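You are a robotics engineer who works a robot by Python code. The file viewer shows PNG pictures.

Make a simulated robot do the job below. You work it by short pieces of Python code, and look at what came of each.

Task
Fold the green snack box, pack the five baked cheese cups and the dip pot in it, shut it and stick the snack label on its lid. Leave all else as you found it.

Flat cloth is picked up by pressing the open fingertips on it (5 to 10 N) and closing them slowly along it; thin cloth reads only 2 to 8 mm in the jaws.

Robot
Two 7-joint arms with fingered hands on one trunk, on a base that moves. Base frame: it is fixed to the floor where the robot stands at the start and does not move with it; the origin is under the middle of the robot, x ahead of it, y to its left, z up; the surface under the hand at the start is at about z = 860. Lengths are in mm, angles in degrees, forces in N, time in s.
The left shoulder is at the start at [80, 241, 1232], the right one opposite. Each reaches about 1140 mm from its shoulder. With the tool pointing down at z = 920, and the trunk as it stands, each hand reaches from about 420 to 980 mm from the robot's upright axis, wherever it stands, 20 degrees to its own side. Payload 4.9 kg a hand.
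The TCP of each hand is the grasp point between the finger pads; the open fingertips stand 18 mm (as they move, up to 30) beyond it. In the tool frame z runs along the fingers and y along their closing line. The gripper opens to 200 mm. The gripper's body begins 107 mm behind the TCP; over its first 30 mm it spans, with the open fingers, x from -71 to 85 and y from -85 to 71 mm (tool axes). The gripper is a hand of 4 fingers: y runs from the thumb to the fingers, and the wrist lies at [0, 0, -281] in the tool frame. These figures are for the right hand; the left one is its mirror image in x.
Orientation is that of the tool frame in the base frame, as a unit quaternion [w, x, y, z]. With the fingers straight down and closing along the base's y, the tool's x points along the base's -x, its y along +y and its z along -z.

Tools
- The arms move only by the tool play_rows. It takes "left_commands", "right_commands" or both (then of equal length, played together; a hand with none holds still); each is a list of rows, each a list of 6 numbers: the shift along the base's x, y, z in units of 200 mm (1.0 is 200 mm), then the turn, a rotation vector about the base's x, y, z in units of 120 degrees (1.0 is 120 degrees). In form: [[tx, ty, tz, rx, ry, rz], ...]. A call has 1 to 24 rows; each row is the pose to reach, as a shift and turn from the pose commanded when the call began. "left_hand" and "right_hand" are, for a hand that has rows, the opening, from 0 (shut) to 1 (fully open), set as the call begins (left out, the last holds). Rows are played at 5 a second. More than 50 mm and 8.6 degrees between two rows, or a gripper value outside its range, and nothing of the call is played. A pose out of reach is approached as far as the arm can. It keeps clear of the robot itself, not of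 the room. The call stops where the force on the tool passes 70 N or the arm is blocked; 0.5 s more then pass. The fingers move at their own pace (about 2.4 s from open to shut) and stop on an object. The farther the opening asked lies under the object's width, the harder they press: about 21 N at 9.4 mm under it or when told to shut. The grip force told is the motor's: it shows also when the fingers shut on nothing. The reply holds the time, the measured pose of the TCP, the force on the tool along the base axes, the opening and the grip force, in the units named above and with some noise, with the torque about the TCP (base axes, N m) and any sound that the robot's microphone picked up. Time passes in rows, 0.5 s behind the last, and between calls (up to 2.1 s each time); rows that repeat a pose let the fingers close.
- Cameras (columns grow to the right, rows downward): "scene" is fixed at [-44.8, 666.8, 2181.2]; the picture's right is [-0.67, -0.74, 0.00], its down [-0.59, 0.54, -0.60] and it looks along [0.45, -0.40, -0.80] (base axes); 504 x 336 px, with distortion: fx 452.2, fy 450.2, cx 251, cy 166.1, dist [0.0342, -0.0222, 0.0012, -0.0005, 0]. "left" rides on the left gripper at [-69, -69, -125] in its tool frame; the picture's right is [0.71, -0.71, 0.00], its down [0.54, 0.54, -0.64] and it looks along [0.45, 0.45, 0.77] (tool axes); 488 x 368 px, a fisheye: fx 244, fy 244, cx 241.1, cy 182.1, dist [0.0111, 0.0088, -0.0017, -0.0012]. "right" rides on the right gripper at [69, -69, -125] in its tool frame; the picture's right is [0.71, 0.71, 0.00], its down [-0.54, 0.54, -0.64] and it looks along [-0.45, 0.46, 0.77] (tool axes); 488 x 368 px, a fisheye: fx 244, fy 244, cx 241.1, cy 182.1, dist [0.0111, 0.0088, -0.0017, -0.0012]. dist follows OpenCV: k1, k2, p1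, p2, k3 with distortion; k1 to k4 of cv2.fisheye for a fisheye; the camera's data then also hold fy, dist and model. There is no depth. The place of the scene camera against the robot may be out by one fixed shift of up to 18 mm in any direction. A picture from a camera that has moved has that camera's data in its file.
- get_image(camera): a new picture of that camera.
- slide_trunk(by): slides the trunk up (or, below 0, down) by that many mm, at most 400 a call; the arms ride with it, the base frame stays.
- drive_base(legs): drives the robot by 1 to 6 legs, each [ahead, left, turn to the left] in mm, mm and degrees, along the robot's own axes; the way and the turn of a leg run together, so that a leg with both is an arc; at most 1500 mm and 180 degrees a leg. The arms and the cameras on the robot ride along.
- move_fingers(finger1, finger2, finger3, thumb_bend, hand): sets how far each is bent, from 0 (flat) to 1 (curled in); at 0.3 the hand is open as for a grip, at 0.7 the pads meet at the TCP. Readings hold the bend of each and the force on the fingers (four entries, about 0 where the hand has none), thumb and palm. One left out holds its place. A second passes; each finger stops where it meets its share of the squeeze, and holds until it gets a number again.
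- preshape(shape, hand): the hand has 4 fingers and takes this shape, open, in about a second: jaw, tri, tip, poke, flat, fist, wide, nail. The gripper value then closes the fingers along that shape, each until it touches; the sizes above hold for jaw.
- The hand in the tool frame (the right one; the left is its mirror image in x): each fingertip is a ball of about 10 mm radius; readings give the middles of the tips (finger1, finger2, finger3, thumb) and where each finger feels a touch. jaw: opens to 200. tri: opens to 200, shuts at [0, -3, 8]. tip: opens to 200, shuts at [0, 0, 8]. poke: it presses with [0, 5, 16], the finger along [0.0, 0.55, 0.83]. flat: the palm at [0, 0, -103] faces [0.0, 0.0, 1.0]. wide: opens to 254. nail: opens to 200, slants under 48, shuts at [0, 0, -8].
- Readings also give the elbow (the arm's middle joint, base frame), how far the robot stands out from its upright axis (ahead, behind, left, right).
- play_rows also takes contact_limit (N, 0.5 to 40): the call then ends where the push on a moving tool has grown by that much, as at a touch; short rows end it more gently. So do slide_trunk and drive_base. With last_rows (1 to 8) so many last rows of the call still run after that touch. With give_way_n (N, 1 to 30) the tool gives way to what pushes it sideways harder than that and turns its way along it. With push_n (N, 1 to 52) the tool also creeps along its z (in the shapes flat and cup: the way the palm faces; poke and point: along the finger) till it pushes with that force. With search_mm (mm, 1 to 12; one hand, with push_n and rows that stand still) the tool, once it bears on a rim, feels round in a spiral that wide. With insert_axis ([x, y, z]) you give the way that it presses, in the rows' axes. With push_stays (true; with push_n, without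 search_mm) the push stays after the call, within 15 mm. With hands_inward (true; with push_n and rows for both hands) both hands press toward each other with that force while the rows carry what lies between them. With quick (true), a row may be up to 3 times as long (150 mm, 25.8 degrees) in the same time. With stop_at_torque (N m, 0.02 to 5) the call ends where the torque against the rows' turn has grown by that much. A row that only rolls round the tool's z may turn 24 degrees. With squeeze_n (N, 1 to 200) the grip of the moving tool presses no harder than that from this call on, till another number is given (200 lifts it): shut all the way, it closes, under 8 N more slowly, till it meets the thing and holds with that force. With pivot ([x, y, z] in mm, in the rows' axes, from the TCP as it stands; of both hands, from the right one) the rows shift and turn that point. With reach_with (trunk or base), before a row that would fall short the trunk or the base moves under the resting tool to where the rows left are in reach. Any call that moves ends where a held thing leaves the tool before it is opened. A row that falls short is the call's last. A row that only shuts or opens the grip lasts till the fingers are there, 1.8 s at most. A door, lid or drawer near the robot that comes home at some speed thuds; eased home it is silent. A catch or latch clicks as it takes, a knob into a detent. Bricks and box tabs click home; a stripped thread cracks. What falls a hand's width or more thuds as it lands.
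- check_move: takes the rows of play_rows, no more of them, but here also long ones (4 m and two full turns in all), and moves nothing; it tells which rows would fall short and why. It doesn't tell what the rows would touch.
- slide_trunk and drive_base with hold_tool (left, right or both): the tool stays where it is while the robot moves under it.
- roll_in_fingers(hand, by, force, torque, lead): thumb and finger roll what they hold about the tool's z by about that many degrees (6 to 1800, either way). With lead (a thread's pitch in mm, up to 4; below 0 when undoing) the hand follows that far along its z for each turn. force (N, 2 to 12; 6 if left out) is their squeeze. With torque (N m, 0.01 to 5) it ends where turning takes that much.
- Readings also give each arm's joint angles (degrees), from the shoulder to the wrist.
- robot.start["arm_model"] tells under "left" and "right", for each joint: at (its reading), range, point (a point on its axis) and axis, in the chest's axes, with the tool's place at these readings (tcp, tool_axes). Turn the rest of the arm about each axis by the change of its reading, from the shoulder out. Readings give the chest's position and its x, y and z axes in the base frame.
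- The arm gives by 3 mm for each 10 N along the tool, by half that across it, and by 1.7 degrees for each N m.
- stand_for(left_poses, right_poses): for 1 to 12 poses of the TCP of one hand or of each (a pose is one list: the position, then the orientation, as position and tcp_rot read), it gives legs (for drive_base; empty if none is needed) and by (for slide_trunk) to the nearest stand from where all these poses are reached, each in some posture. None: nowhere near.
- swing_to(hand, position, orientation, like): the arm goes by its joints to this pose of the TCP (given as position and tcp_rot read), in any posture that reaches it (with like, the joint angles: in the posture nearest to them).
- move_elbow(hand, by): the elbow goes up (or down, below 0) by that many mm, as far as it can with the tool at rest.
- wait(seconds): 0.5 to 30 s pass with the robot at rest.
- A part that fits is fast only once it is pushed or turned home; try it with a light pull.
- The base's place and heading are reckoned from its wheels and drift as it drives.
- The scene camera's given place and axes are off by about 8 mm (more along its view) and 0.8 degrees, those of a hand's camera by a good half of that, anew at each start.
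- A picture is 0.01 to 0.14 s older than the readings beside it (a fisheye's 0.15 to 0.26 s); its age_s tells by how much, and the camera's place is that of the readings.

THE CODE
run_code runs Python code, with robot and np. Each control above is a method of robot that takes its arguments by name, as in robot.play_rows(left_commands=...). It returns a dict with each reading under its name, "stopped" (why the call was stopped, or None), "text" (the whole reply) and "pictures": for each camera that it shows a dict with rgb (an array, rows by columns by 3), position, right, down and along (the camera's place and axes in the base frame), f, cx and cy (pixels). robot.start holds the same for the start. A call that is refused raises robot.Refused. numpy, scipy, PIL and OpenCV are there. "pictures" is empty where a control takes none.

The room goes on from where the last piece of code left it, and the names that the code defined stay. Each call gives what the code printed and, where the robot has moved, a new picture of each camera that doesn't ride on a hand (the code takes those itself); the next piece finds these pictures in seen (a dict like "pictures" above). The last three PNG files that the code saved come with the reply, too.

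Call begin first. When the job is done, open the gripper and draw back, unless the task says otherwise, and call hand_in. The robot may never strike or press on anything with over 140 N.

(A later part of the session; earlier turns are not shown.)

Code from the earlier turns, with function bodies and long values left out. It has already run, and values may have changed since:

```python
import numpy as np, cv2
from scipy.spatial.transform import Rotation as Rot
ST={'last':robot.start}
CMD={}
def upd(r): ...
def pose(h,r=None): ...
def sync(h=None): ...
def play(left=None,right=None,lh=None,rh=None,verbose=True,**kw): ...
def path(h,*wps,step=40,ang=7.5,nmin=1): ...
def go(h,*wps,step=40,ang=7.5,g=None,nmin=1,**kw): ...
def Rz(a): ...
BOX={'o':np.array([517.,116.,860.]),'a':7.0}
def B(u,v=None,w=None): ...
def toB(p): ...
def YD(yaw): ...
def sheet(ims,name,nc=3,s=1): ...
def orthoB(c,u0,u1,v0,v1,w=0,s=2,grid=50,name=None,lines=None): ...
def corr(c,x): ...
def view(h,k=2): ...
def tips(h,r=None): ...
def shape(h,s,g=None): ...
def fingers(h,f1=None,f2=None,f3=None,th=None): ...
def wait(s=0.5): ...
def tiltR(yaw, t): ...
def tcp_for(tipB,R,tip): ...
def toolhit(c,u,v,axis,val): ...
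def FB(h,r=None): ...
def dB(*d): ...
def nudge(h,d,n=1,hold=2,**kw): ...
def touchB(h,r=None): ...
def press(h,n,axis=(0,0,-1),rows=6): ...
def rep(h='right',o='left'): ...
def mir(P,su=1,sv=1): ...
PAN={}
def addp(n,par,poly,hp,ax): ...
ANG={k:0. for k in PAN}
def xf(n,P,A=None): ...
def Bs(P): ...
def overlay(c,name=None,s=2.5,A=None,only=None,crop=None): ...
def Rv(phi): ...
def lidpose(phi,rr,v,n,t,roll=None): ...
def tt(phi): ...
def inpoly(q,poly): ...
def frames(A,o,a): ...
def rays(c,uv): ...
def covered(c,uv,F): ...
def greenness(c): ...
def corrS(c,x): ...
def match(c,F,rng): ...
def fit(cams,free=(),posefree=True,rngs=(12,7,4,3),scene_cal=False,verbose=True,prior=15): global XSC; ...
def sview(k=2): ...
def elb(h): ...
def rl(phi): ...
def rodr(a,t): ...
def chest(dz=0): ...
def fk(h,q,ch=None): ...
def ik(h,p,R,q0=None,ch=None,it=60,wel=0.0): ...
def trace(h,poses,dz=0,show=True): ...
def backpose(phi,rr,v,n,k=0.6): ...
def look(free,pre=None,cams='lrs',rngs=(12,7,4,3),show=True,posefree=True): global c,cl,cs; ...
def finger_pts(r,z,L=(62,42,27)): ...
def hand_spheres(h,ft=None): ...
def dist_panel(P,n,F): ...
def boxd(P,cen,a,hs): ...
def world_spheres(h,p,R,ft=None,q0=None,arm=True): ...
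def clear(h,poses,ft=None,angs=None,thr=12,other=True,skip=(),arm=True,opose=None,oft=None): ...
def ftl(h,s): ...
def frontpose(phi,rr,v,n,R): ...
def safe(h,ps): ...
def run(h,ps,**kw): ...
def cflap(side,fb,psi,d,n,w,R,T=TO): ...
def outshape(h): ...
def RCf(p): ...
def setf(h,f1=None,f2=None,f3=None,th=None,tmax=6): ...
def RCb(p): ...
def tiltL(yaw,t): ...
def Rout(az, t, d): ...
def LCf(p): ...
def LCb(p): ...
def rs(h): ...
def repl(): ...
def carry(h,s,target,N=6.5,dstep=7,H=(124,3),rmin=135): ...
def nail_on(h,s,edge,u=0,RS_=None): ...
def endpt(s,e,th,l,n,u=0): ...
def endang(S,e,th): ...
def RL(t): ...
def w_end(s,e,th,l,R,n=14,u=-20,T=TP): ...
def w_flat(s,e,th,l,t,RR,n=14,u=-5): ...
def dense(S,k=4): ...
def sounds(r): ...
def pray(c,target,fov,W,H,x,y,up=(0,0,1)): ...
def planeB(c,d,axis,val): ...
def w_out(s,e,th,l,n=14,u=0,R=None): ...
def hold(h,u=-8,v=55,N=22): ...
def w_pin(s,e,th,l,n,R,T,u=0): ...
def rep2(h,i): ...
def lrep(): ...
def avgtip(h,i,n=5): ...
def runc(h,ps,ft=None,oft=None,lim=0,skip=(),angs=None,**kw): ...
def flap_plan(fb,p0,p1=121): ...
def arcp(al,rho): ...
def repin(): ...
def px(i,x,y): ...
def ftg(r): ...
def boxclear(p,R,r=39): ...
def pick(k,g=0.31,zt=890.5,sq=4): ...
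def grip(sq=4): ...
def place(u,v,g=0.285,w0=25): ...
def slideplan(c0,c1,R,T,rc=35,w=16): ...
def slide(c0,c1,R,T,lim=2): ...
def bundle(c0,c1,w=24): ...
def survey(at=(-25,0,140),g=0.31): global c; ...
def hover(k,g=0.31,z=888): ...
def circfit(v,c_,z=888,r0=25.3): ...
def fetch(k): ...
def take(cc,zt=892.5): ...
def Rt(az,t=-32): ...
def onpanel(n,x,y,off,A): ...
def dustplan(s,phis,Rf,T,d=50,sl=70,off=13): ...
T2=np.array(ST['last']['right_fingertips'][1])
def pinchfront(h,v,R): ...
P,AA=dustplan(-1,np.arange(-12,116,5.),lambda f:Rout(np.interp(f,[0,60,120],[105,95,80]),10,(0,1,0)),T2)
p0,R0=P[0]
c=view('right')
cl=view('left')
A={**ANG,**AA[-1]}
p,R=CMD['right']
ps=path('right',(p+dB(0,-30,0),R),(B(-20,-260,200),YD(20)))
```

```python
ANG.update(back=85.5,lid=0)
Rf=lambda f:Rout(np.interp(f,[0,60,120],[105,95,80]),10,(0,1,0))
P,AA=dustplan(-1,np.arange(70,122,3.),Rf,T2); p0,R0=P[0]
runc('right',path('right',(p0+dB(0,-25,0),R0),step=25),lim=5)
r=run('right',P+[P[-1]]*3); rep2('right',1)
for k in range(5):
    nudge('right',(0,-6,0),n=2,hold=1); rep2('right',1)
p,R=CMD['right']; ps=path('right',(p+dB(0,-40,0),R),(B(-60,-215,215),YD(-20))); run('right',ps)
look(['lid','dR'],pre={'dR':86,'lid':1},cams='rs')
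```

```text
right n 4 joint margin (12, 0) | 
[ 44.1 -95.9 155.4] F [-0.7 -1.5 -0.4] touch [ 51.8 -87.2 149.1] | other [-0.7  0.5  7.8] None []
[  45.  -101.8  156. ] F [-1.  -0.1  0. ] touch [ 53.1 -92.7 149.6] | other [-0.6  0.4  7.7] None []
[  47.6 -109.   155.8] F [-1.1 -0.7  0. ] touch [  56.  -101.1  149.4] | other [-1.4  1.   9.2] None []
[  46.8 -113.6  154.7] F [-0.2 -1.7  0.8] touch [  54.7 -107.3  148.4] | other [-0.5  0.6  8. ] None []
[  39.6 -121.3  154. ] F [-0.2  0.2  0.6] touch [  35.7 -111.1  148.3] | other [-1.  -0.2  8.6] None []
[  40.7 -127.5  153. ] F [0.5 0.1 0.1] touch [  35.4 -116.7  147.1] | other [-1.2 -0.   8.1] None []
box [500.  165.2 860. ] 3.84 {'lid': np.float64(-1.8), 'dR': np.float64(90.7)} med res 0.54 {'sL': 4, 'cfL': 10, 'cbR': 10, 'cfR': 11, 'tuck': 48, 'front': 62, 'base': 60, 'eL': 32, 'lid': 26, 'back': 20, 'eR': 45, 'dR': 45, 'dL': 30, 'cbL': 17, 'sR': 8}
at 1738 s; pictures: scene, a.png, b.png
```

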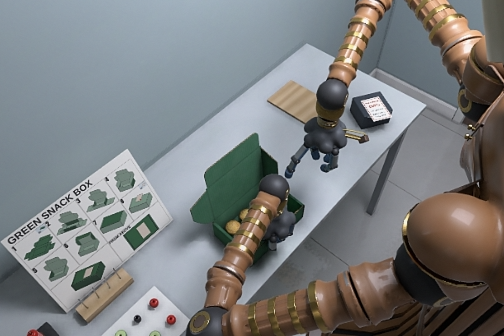

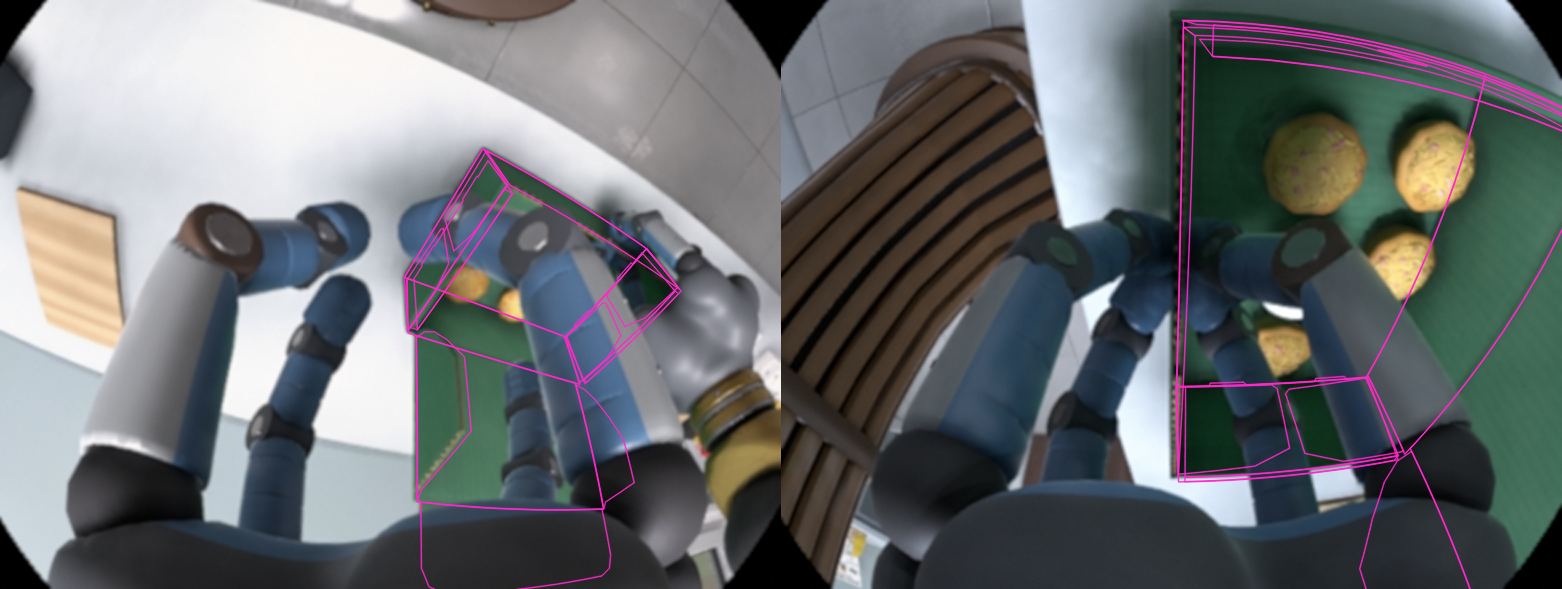

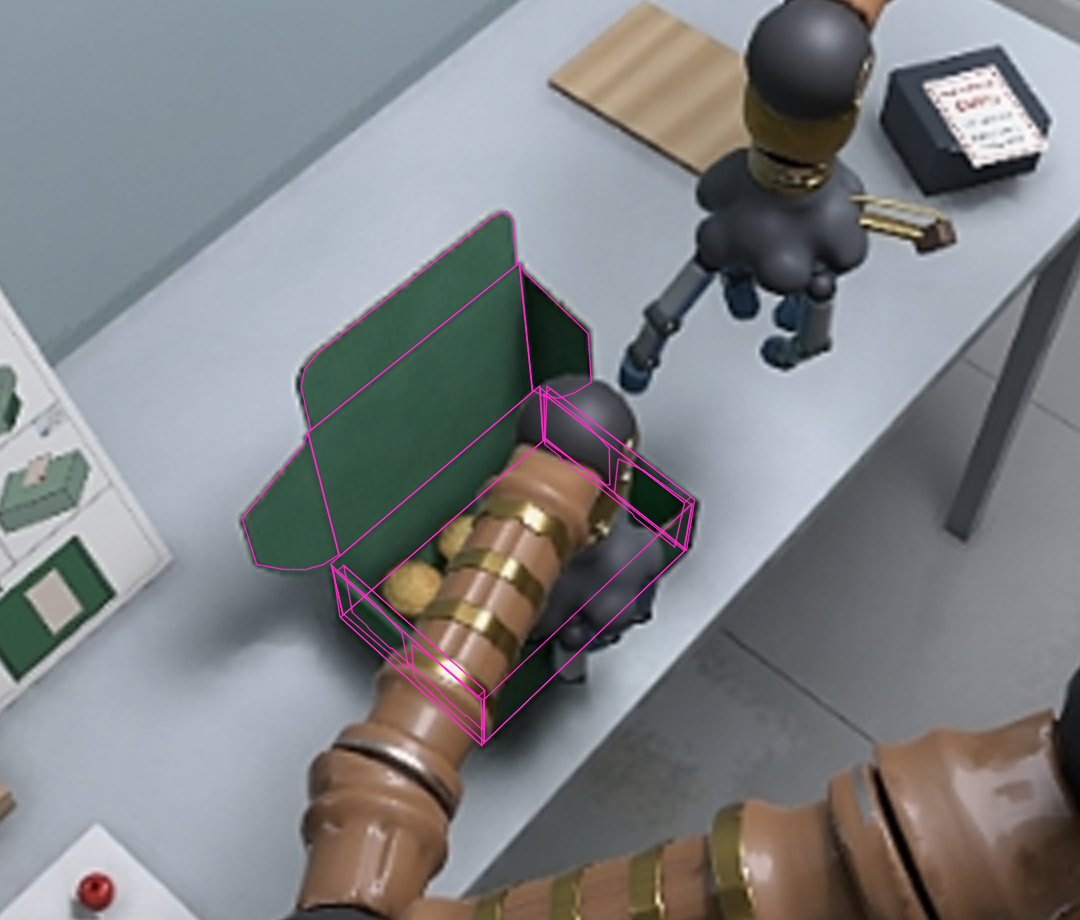

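```python
BOX['a']=3.8; BOX['o']=np.array([500.5,167.5,860.]); ANG.update(dR=87,lid=-1.5)
def unpinch(h):
    nudge(h,(0,0,4),n=2); rs(h)
    r=play(**{h:[CMD[h]]*6,('lh' if h=='left' else 'rh'):0.2},squeeze_n=200,verbose=False); wait(.5); print(ST['last'][h+'_grip_width'],touchB(h))
    p,R=CMD[h]; r=go(h,(p+[0,0,70],R),step=10,contact_limit=3,verbose=False); print(r['stopped'])
    if r['stopped']: go(h,(p+[0,0,70],R),step=10,contact_limit=3,verbose=False)
unpinch('left')
runc('left',path('left',(B(-90,150,170),YD(110)),(B(-50,270,180),YD(60))))
for nm,d,T,ft in [('th',(0,-1,0),np.array([0,-112,8.]),[[-22,0,8],[0,22,8],[22,0,8],[0,-112,8]]),('f3',(1,0,0),np.array([110,0,8.]),[[-22,0,8],[0,22,8],[110,0,8],[0,-22,8]])]:
    for a0 in [105,92]:
        P,AA=dustplan(1,np.arange(-12,121,5.),lambda f:Rout(-np.interp(f,[0,60,120],[a0,92,80]),10,d),T)
        print(nm,a0,end=' '); clear('left',P,ft=ft,angs=AA,opose=(B(-82,-25,58),YD(-45)),oft=ftg(15),thr=25)
```

```text
40.4 None
None
left n 11 joint margin (17, 3) | 
th 105 left n 27 joint margin (39, 0) | dL-thT -0@19, dL-thd 2@3, dL-thm 3@2, dL-thp 17@2
th 92 left n 27 joint margin (39, 26) | dL-thm -2@2, dL-thT -0@19, dL-thd -0@3, dL-thp 14@2
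f3 105 left n 27 joint margin (37, 0) | dL-f3T -0@19, dL-f3d 2@3, dL-f3m 3@2, dL-f3p 16@2
f3 92 left n 27 joint margin (39, 0) | dL-f3m -2@2, dL-f3T -0@19, dL-f3d -0@3, dL-f3p 12@2
at 1750 s; pictures: scene
```

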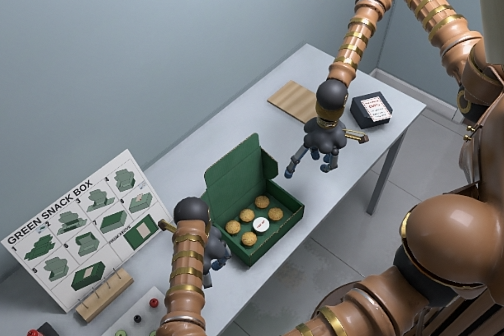

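```python
for nm,d,T,ft in [('th',(0,-1,0),np.array([0,-112,8.]),[[-22,0,8],[0,22,8],[22,0,8],[0,-112,8]]),('f3',(1,0,0),np.array([110,0,8.]),[[-22,0,8],[0,22,8],[110,0,8],[0,-22,8]])]:
    P,AA=dustplan(1,np.arange(-12,121,5.),lambda f:Rout(-np.interp(f,[0,60,120],[102,92,80]),10,d),T)
    p0,R0=P[0]
    res=clear('left',[(p0+dB(12,50,0),R0)]+P,ft=ft,angs=[{}]+AA,opose=(B(-82,-25,58),YD(-45)),oft=ftg(15),thr=120,skip=tuple(PAN))
shape('right','jaw',0.2); wait(1); wait(1)
runc('right',path('right',(B(-90,-150,180),YD(-35)),(B(-82,-25,140),YD(-45))))
c=view('right'); fit([c],['front']); overlay(c,'a.png',s=2);
```

```text
left n 28 joint margin (38, 0) | pins-f2m 60@0, board-f1m 62@0, pins-f2d 63@0, board-f1d 63@0, board-f1p 68@0, board-f1T 70@0, pins-f2p 75@0, pins-f2T 78@0, board-f2T 81@0, board-f2d 83@0, board-f2m 86@0, other-thT 87@27, other-thd 92@27, board-palm 94@0, pins-f3T 98@0, board-f2p 99@0
left n 28 joint margin (37, 0) | board-cam 58@0, pins-f1m 62@0, board-thm 63@0, board-thd 63@0, pins-f1d 65@0, board-thp 68@0, board-thT 70@0, pins-f1p 76@0, pins-f1T 80@0, board-f1T 82@0, board-f1d 84@0, board-f1m 87@0, other-f3T 87@27, other-f3d 92@27, board-palm 95@0, other-f3m 99@27
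right n 7 joint margin (6, 0) | 
box [499.8 166.4 860. ] 3.7 {'front': np.float64(89.5)} med res 0.25 {'sL': 3, 'base': 35, 'front': 34, 'eL': 14, 'cbL': 1, 'dR': 6, 'eR': 23, 'sR': 16}
at 1758 s; pictures: scene, a.png
```

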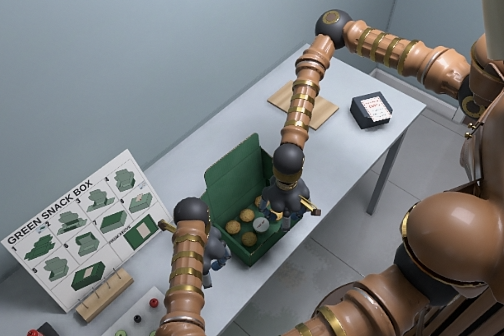

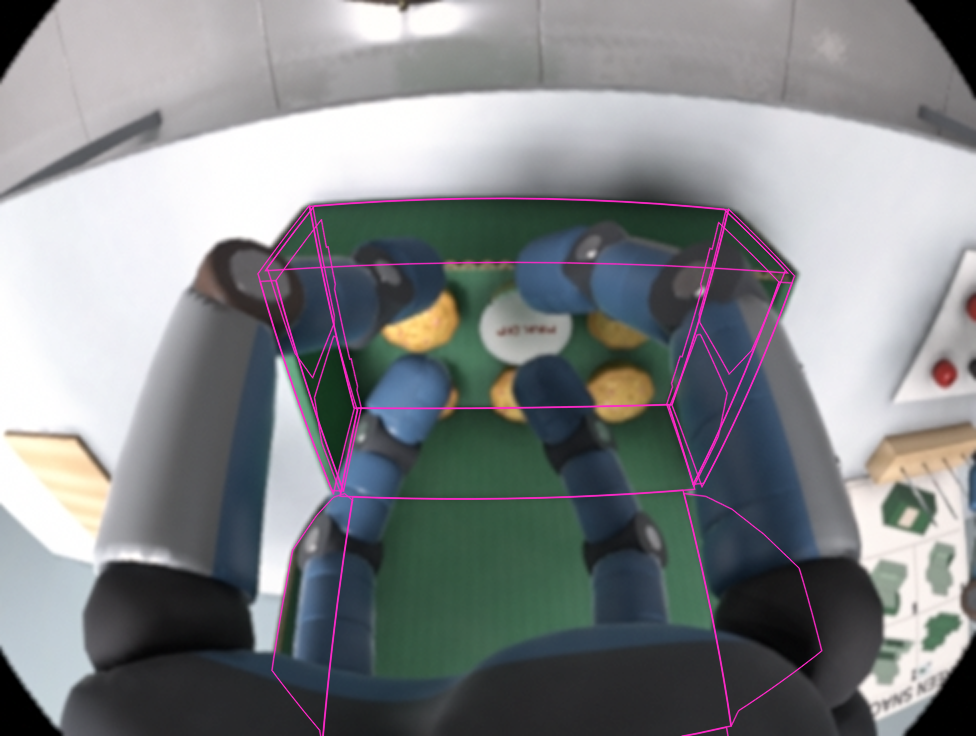

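```python
pinchfront('right',-25,YD(-45))
shape('left','jaw',0.12); wait(1); setf('left',0.65,0.65,0.3,0.65); setf('left',0.65,0.65,0.3,0.65)
T3l=np.array(ST['last']['left_fingertips'][2])
Rf=lambda f:Rout(-np.interp(f,[0,60,120],[104,94,80]),10,(1,0,0))
P,AA=dustplan(1,np.arange(-12,119,5.),Rf,T3l)
p0,R0=P[0]
ps=path('left',(p0+dB(-50,52,20),R0),(p0+dB(10,48,0),R0),(p0+dB(8,0,0),R0),step=20)
runc('left',ps,lim=5)
for k in range(0,len(P),5):
    seg=P[k:k+5]; r=run('left',seg+[seg[-1]]*2); print(AA[k+len(seg)-1]['dL'],end=' '); rep2('left',2)
    if np.linalg.norm(FB('left'))>6 or r['stopped']: break
for k in range(7):
    nudge('left',(0,6,0),n=2,hold=1); rep2('left',2)
p,R=CMD['left']; ps=path('left',(p+dB(0,30,0),R),(B(-40,260,200),YD(110))); run('left',ps)
look(['lid','dL','dR'],pre={'dL':85,'lid':0})
```

```text
None
[array([-86.1, -20.8,  52.5]), array([-81.1, -18.7,  53.3]), array([-80.9, -32.5,  53.4]), array([-87.4, -29.7,  53.1])] [0.6 0.4 0.2] [27.3, 18.9, 18.0, 0.0, 24.4, 0.0]
held [-0.1 -2.9  9.5]
left tips [[-22.0, -0.0, 8.0], [-0.0, 22.0, 8.0], [109.0, 0.0, 9.0], [0.0, -22.0, 8.0]]
left tips [[-22.0, -0.0, 8.0], [-0.0, 22.0, 8.0], [109.0, 0.0, 9.0], [0.0, -22.0, 8.0]]
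left n 15 joint margin (32, 0) | 
8.0 [ 93.5 161.6 150.7] F [ 0.4 -0.2 -0.2] touch None | other [-0.5 -2.6  9. ] None []
33.0 [ 64.2 159.6 150.2] F [2.3 1.3 0.4] touch [ 57.9 151.1 143.3] | other [-1.  -3.2  9.7] None []
58.0 [ 45.  152.2 147.3] F [2.9 3.4 0.3] touch [ 38.4 144.2 140.9] | other [-1.8 -3.   9.5] None []
83.0 [ 40.7 134.7 148.7] F [-0.7  2.   0.5] touch [ 35.9 124.3 142.3] | other [-0.4 -2.6  8.7] None []
108.0 [ 42.7 108.1 154.2] F [-0.2  2.3 -0.4] touch [ 50.   98.9 148.5] | other [-0.9 -2.7  9.2] None []
118.0 [ 42.9  98.3 156.5] F [-0.8  1.5  0.4] touch [ 50.   89.9 150. ] | other [-0.8 -2.1  9. ] None []
[ 47.3 107.7 156.1] F [-0.6  1.6  0.3] touch [ 55.2  99.5 150.8] | other [-0.  -1.9  8.6] None []
[ 46.6 110.7 156.8] F [ 0.   2.1 -0.9] touch [ 54.  103.8 149.9] | other [-0.3 -2.8  9.4] None []
[ 48.6 119.  155.1] F [-0.3  0.6 -0.4] touch [ 44.9 109.4 149.8] | other [-0.6 -1.8  8.1] None []
[ 43.5 124.  154.8] F [ 0.4  0.9 -0.5] touch [ 39.6 113.9 148.2] | other [-1.1 -2.3  8.5] None []
[ 43.6 129.3 156.4] F [-0.3  0.8 -0.1] touch [ 39.6 119.  149.3] | other [-0.2 -2.6  8.8] None []
[ 43.3 134.7 157.2] F [-0.6 -0.7  0.3] touch None | other [-0.1 -1.   8.8] None []
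[ 43.8 140.6 156.9] F [ 0.8 -0.1  0.1] touch None | other [-0.3 -1.1  7.9] None []
box [497.4 166.4 860. ] 3.65 {'lid': np.float64(-0.2), 'dL': np.float64(83.4), 'dR': np.float64(88.1)} med res 0.72 {'cfL': 21, 'dL': 24, 'tuck': 63, 'front': 87, 'base': 78, 'eL': 58, 'lid': 26, 'dR': 20, 'eR': 23, 'sR': 10, 'sL': 9, 'cbR': 2, 'cbL': 6}
at 1808 s; pictures: scene, a.png, b.png
```

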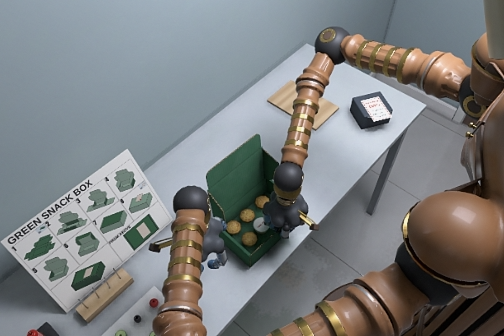

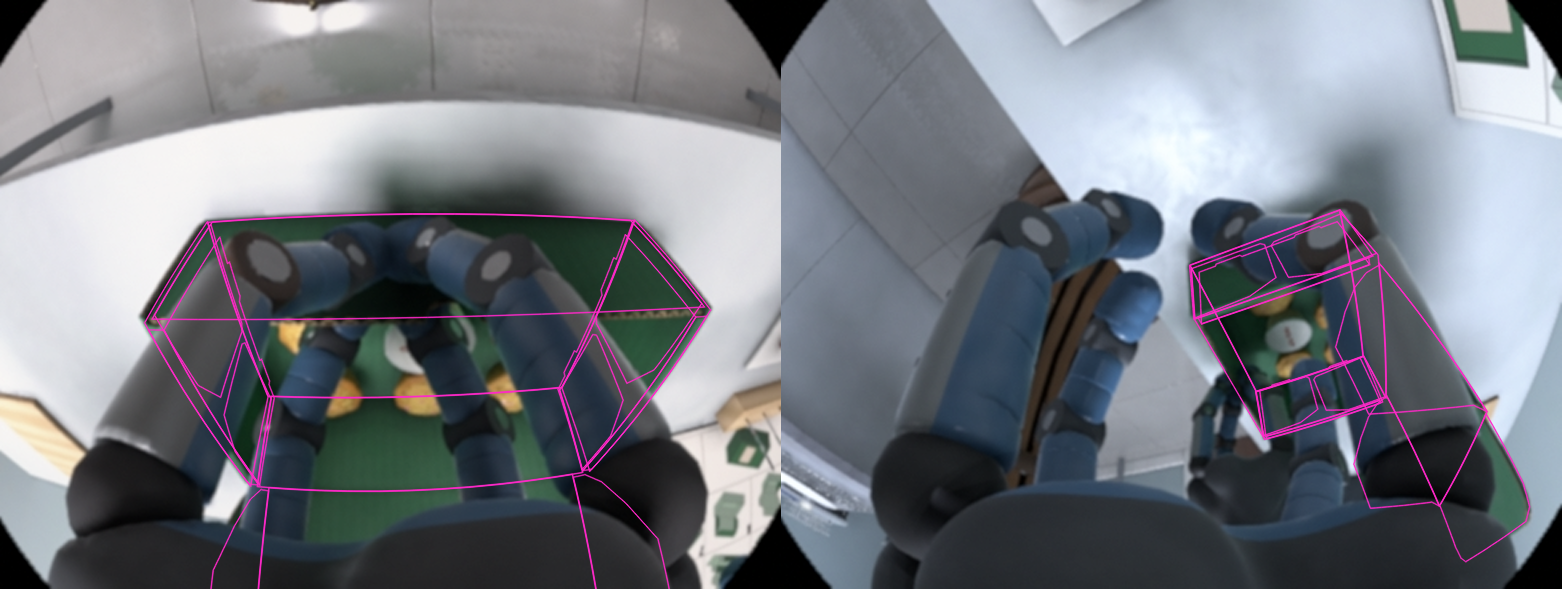

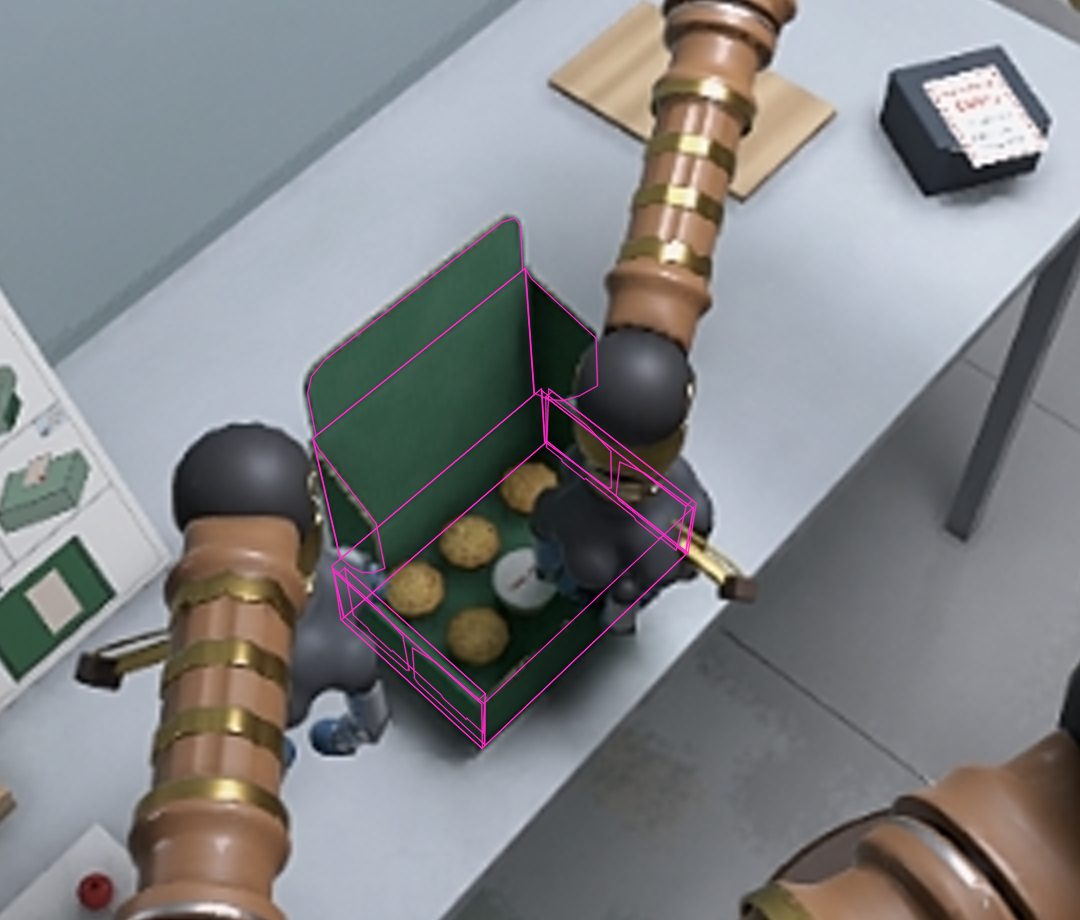

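```python
BOX['a']=3.7; BOX['o']=np.array([498.8,166.6,860.]); ANG.update(lid=-1)
P,AA=dustplan(1,np.arange(70,125,3.),Rf,T3l); p0,R0=P[0]
runc('left',path('left',(p0+dB(0,25,0),R0),step=25),lim=5)
r=run('left',P+[P[-1]]*3); rep2('left',2)
nudge('left',(0,45,0),n=9)
p,R=CMD['left']; run('left',path('left',(p+dB(0,25,0),R),(B(-60,270,210),YD(90))))
unpinch('right')
run('right',path('right',(B(-70,0,150),YD(-45)))); play(right=[CMD['right']]*6,rh=0.6,verbose=False)
look(['lid','dL','dR','back','tuck'],pre={'dL':87,'lid':0})
```

```text
left n 5 joint margin (32, 0) | 
[ 47.4  97.8 154.8] F [-0.6  0.9  0.1] touch [ 54.1  89.8 148.8] | other [-0.1 -1.9  8.8] None []
41.0 None
None
box [498.3 167.5 860. ] 3.23 {'lid': np.float64(-0.4), 'dL': np.float64(90.5), 'dR': np.float64(89.5), 'back': np.float64(84.8), 'tuck': np.float64(-1.0)} med res 0.41 {'cfL': 12, 'dL': 55, 'base': 83, 'front': 63, 'eR': 30, 'eL': 67, 'cbL': 16, 'back': 21, 'lid': 44, 'dR': 44, 'sR': 27, 'sL': 20, 'tuck': 47}
at 1832 s; pictures: scene, a.png, b.png
```

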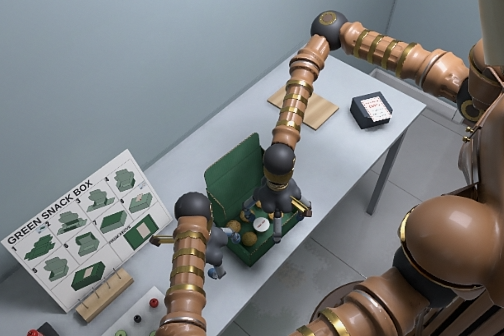

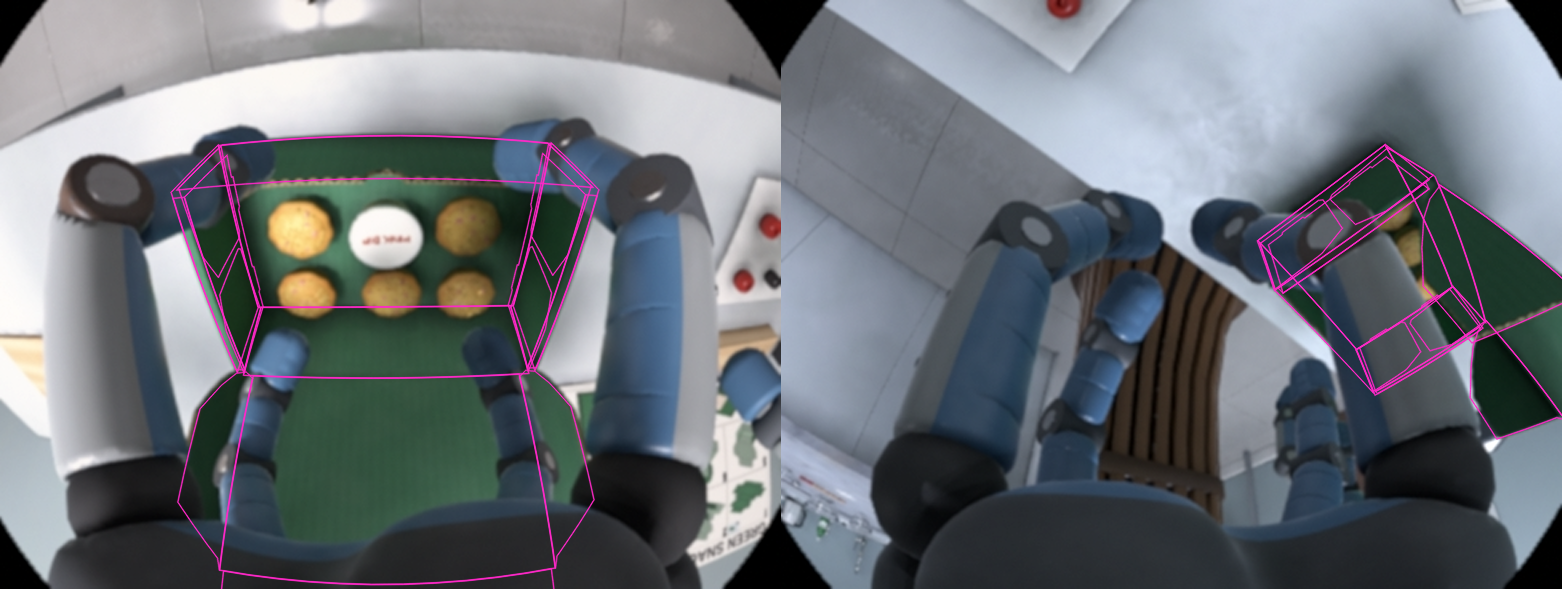

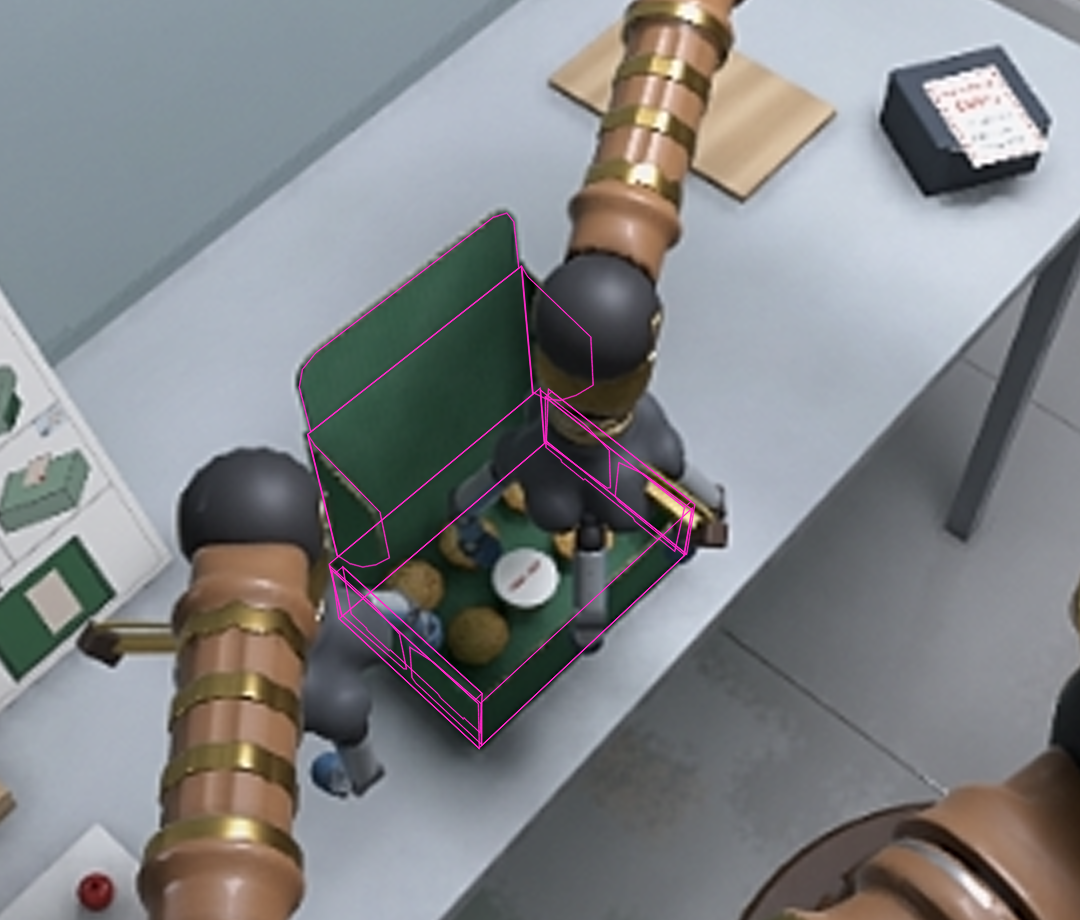

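```python
play(right=[CMD['right']]*6,rh=0.25,verbose=False)
runc('right',path('right',(B(-80,-150,220),YD(-45)),(B(-40,-260,260),YD(-45))))
runc('left',path('left',(B(-90,330,240),YD(90))))
r=upd(robot.drive_base(legs=[[-70,55,0],[0,0,-12]])); sync(); print(r['robot x, y, heading'],r['stopped'],toB(CMD['left'][0]).round(0),toB(CMD['right'][0]).round(0),elb('left'),elb('right'))
def Ru(a): return Rz(BOX['a'])*Rot.from_euler('x',a,degrees=True)*Rz(-BOX['a'])
def tuckpose(lam,tau,lead,a=54,v=15,slant=25,back=0):
    A=dict(ANG); A.update(lid=lam,tuck=tau)
    th=ANG['back']-90+lam+tau+lead
    R=Rv(th)*Ru(slant)*YD(-45)
    tp=onpanel('tuck',319+a+back,v,1.5,A)
    return (tcp_for(tp,R,np.array([0,0,8.])),R)
S=[(0,0,0),(8,8,8),(12,25,12),(10,45,10),(7,65,4),(5,85,-4),(4,95,-9)]
D=dense(S,4)
for sl in [0,20,35]:
    P=[tuckpose(*d,slant=sl) for d in D]; AA=[dict(lid=d[0],tuck=d[1]) for d in D]
    print(sl,toB(P[-1][0]+P[-1][1].apply([0,0,-281])).round(0),end=' '); clear('right',P,ft=ftg(16),angs=AA,oft=ST['last']['left_fingertips'],skip=('tuck',))
trace('right',[tuckpose(*d,slant=25) for d in S]);
```

```text
right n 9 joint margin (4, 7) | 
left n 2 joint margin (25, 0) | 
[-86.0, -5.9, 7.9] None [-80. 265. 243.] [-151. -324.  259.] [-393.  530.  595.] [-216. -721.  655.]
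0 [-250.   15.  264.] right n 25 joint margin (1, 22) | 
20 [-232.  -84.  262.] right n 25 joint margin (17, 20) | 
35 [-198. -151.  259.] right n 25 joint margin (17, 10) | 
[ 23.  87. -90.  86. 102. -69.  21.] err 0.0 mg 37 elbow [ -61. -473.  557.] wrist [ 134. -107.  553.]
[ 28.  94. -98. 111.  71. -56.  45.] err 0.0 mg 30 elbow [ -72. -513.  603.] wrist [ -12. -107.  541.]
[  27.   91. -106.  127.   30.  -67.   68.] err 0.0 mg 20 elbow [ -68. -502.  580.] wrist [-138. -107.  474.]
[  23.   87. -115.  130.    7.  -79.   73.] err 0.0 mg 17 elbow [ -63. -478.  541.] wrist [-191. -107.  407.]
[  21.   84. -122.  128.   -9.  -86.   74.] err 0.0 mg 19 elbow [ -63. -459.  509.] wrist [-212. -107.  348.]
[  19.   78. -127.  124.  -23.  -90.   72.] err 0.0 mg 20 elbow [ -71. -450.  466.] wrist [-223. -107.  288.]
[  21.   74. -128.  121.  -30.  -90.   69.] err 0.0 mg 19 elbow [ -81. -455.  437.] wrist [-222. -107.  261.]
at 1841 s; pictures: scene
```

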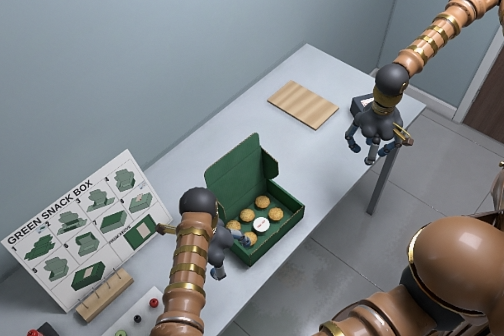

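```python
runc('left',path('left',(B(-40,290,170),YD(140))))
runc('right',path('right',(B(-90,-150,200),YD(-45)),(B(-90,-40,170),YD(-45))))
look(['lid','dL','dR','back','tuck'],cams='lr',show=False)
ph=tuckpose(ANG['lid'],0,0,slant=20,back=50)
runc('right',path('right',(B(-70,-40,300),YD(-45)),(ph[0]+dB(-60,0,10),ph[1]),ph),lim=8); rs('right')
c=view('right'); cl=view('left'); sheet([overlay(c,s=1.6),overlay(cl,s=1.6)],'a.png',2)
```

```text
left n 9 joint margin (25, 0) | 
right n 8 joint margin (7, 0) | 
box [497.2 170.3 860. ] 4.2 {'lid': np.float64(11.4), 'dL': np.float64(90.5), 'dR': np.float64(143.1), 'back': np.float64(87.9), 'tuck': np.float64(-1.0)} med res 0.89 {'iR': 15, 'dL': 17, 'cfR': 2, 'base': 53, 'front': 74, 'eR': 38, 'eL': 41, 'cbL': 10, 'back': 13, 'lid': 31, 'dR': 16, 'sR': 40, 'sL': 1, 'cfL': 10}
right n 9 joint margin (27, 3) |
at 1851 s; pictures: scene, a.png
```

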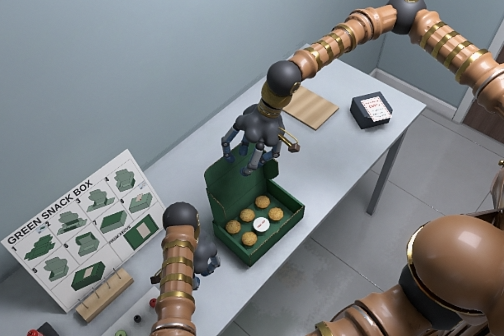

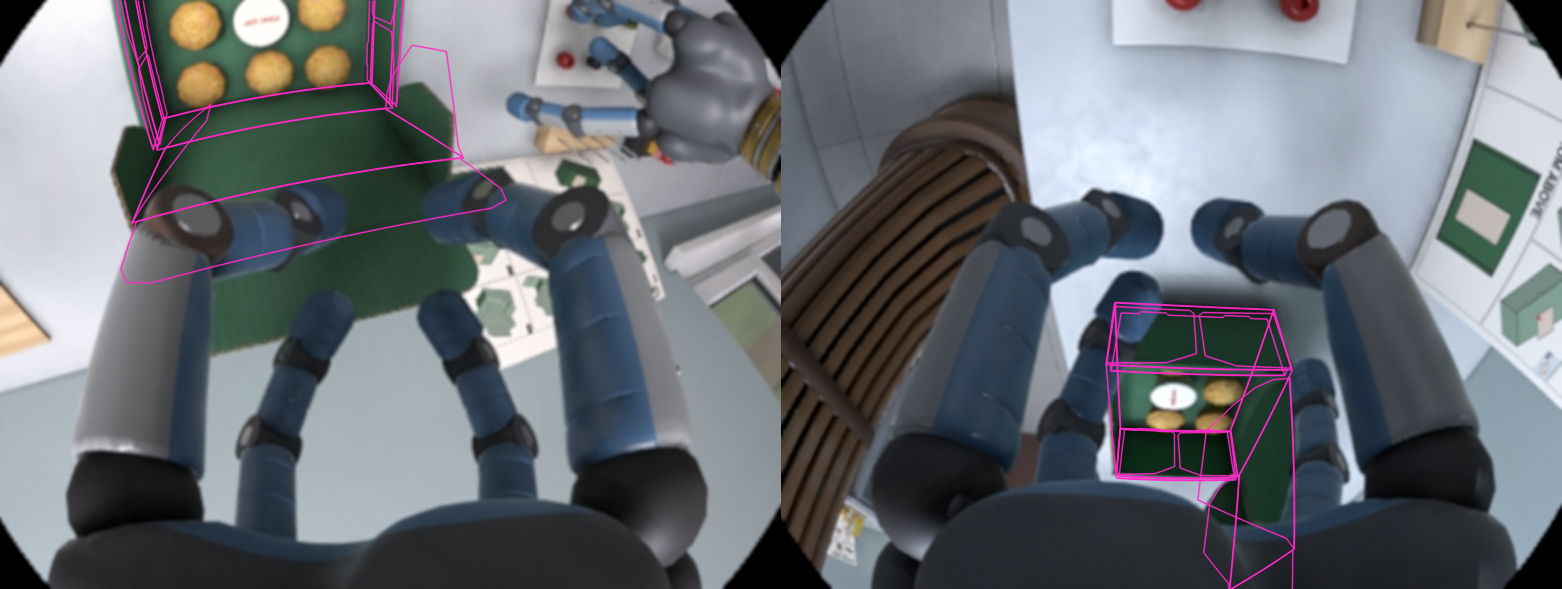

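```python
BOX['o']=np.array([498.3,167.5,860.]); BOX['a']=3.5
ANG.update(lid=-0.5,dL=90,dR=89.5,back=85,tuck=0)
cs=sview(); fit([c,cs],['lid','tuck','dL','dR'],rngs=(7,4,3),prior=5)
ph=tuckpose(ANG['lid'],ANG['tuck'],0,slant=20,back=50)
runc('right',path('right',(ph[0]+[0,0,12],ph[1]),ph,step=20),lim=8); rs('right')
c=view('right'); cl=view('left'); fit([c],['lid','tuck'],posefree=False,rngs=(7,4,3),prior=5); sheet([overlay(c,s=1.6),overlay(cl,s=1.6)],'a.png',2); overlay(cs,'b.png',s=4,crop=(130,80,400,310));
```

```text
box [497.3 168.2 860. ] 3.15 {'lid': np.float64(-2.6), 'tuck': np.float64(4.7), 'dL': np.float64(89.6), 'dR': np.float64(88.2)} med res 0.41 {'sL': 11, 'dL': 44, 'tuck': 49, 'eL': 47, 'dR': 35, 'eR': 46, 'sR': 35, 'cfL': 11, 'cbR': 4, 'cfR': 10, 'front': 47, 'base': 58, 'lid': 23, 'back': 13, 'cbL': 18}
right n 5 joint margin (32, 0) | 
box [497.3 168.2 860. ] 3.15 {'lid': np.float64(-3.3), 'tuck': np.float64(7.4)} med res 0.75 {'sL': 6, 'dL': 24, 'tuck': 18, 'eL': 6, 'lid': 1, 'dR': 19, 'eR': 10, 'sR': 9}
at 1856 s; pictures: scene, a.png, b.png
```

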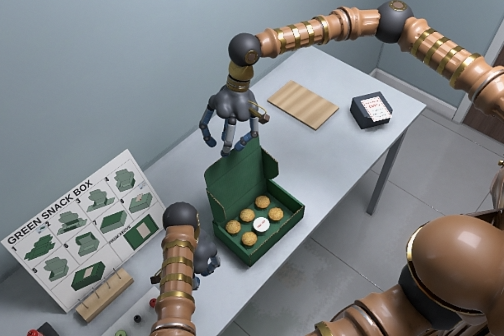

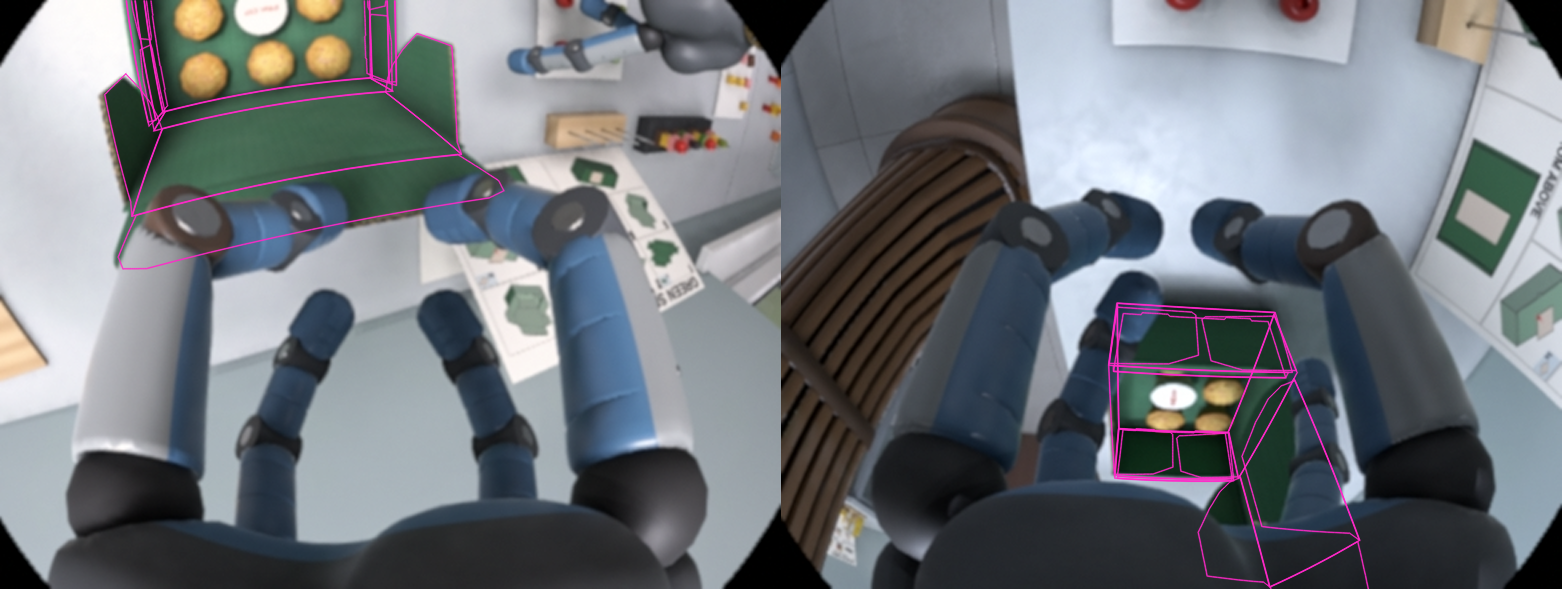

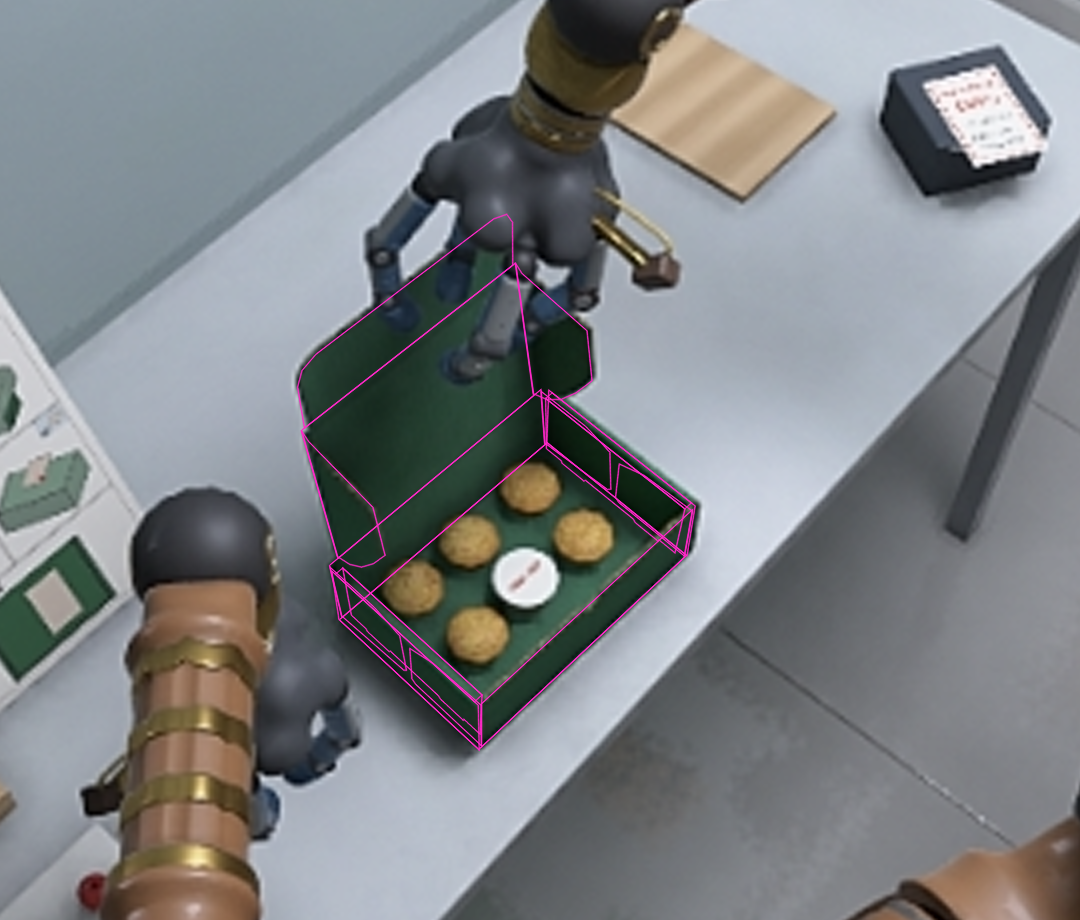

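```python
ANG.update(lid=-2,tuck=2.5); BOX['a']=3.3
p0=tuckpose(-2,2.5,0,slant=20)
r=go('right',p0,step=5,contact_limit=2.5,verbose=False); print(r['stopped'])
r=play(right=[CMD['right']]*10,rh=0,squeeze_n=20,verbose=False); wait(1); print(touchB('right'),FB('right').round(1),ST['last']['right_finger forces'])
c=view('right'); overlay(c,'a.png',s=2);
```

```text
None
[array([109.9,  21.3, 294.7]), array([117.6,  22.3, 295.7]), array([116.9,   9. , 290.4]), array([110.8,  11.9, 291. ])] [-0.7 -0.1 -0.2] [18.7, 19.0, 19.1, 0.0, 26.1, 0.0]
at 1864 s; pictures: scene, a.png
```

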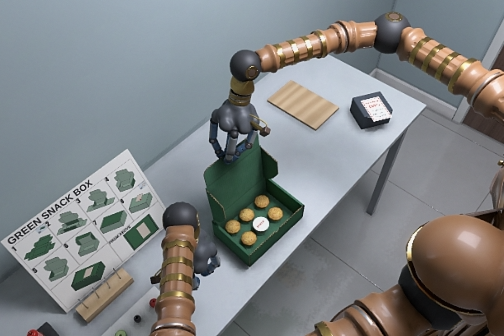

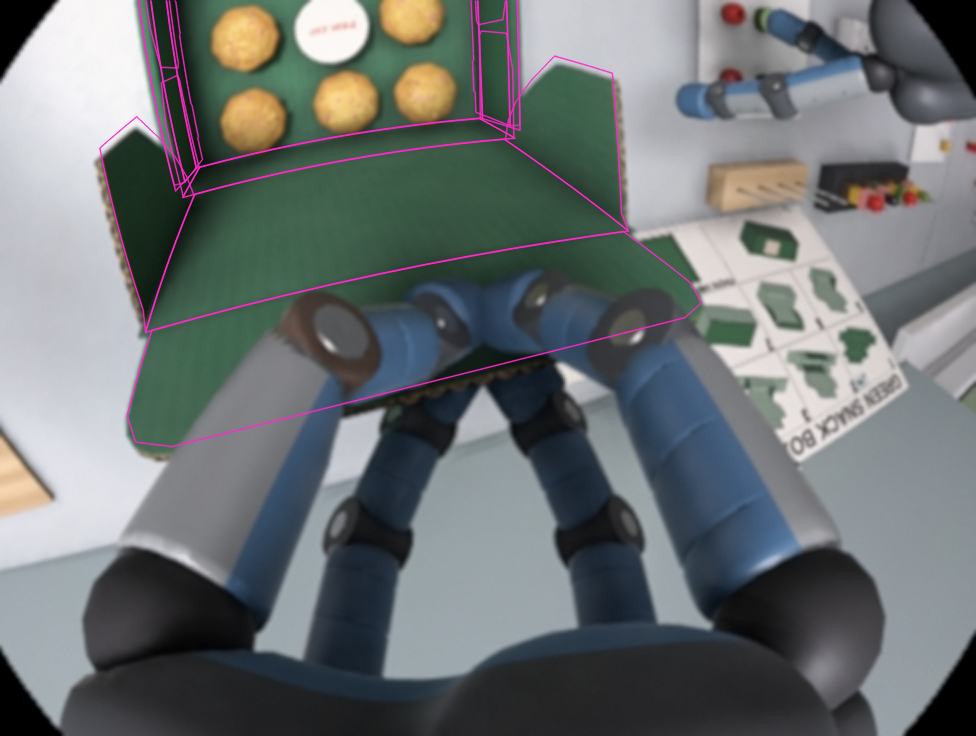

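```python
S=[(-2,2.5,0),(6,12,7),(11,28,10),(10,45,8),(7,65,3),(5,85,-4),(4,95,-9)]
D=dense(S,6); P=[tuckpose(*d,slant=20) for d in D]
def trep(d): 
    r=ST['last']; print(np.round(d),'F',FB('right').round(1),'M',Rz(-BOX['a']).apply(r['right_moment']).round(2),'w',r['right_grip_width'],r['stopped'],sounds(r))
for k in range(1,19,3):
    r=run('right',P[k:k+3]+[P[k+2]]*2); trep(D[k+2])
    if np.linalg.norm(FB('right'))>12 or r['stopped']: break
A={**ANG,'lid':D[k+2][0],'tuck':D[k+2][1]}
c=view('right'); cl=view('left'); cs=sview(); sheet([overlay(c,s=1.6,A=A),overlay(cl,s=1.6,A=A)],'a.png',2); overlay(cs,'b.png',s=4,crop=(130,80,400,310),A=A);
```

```text
[2. 7. 4.] F [-0.6  0.1 -0. ] M [-0.04  0.1  -0.1 ] w 2.6 None []
[ 6. 12.  7.] F [-0.5  0.5 -0.1] M [ 0.03  0.16 -0.11] w 2.7 None []
[ 8. 20.  8.] F [-0.5 -0.5 -0.2] M [0.1  0.27 0.01] w 3.4 None []
[11. 28. 10.] F [-0.3 -0.7 -0.2] M [0.06 0.27 0.1 ] w 3.3 None []
[10. 36.  9.] F [-0.2 -0.3  0.1] M [0.07 0.32 0.08] w 3.4 None []
[10. 45.  8.] F [-0.4 -0.4 -0. ] M [0.01 0.33 0.04] w 3.5 None []
at 1875 s; pictures: scene, a.png, b.png
```

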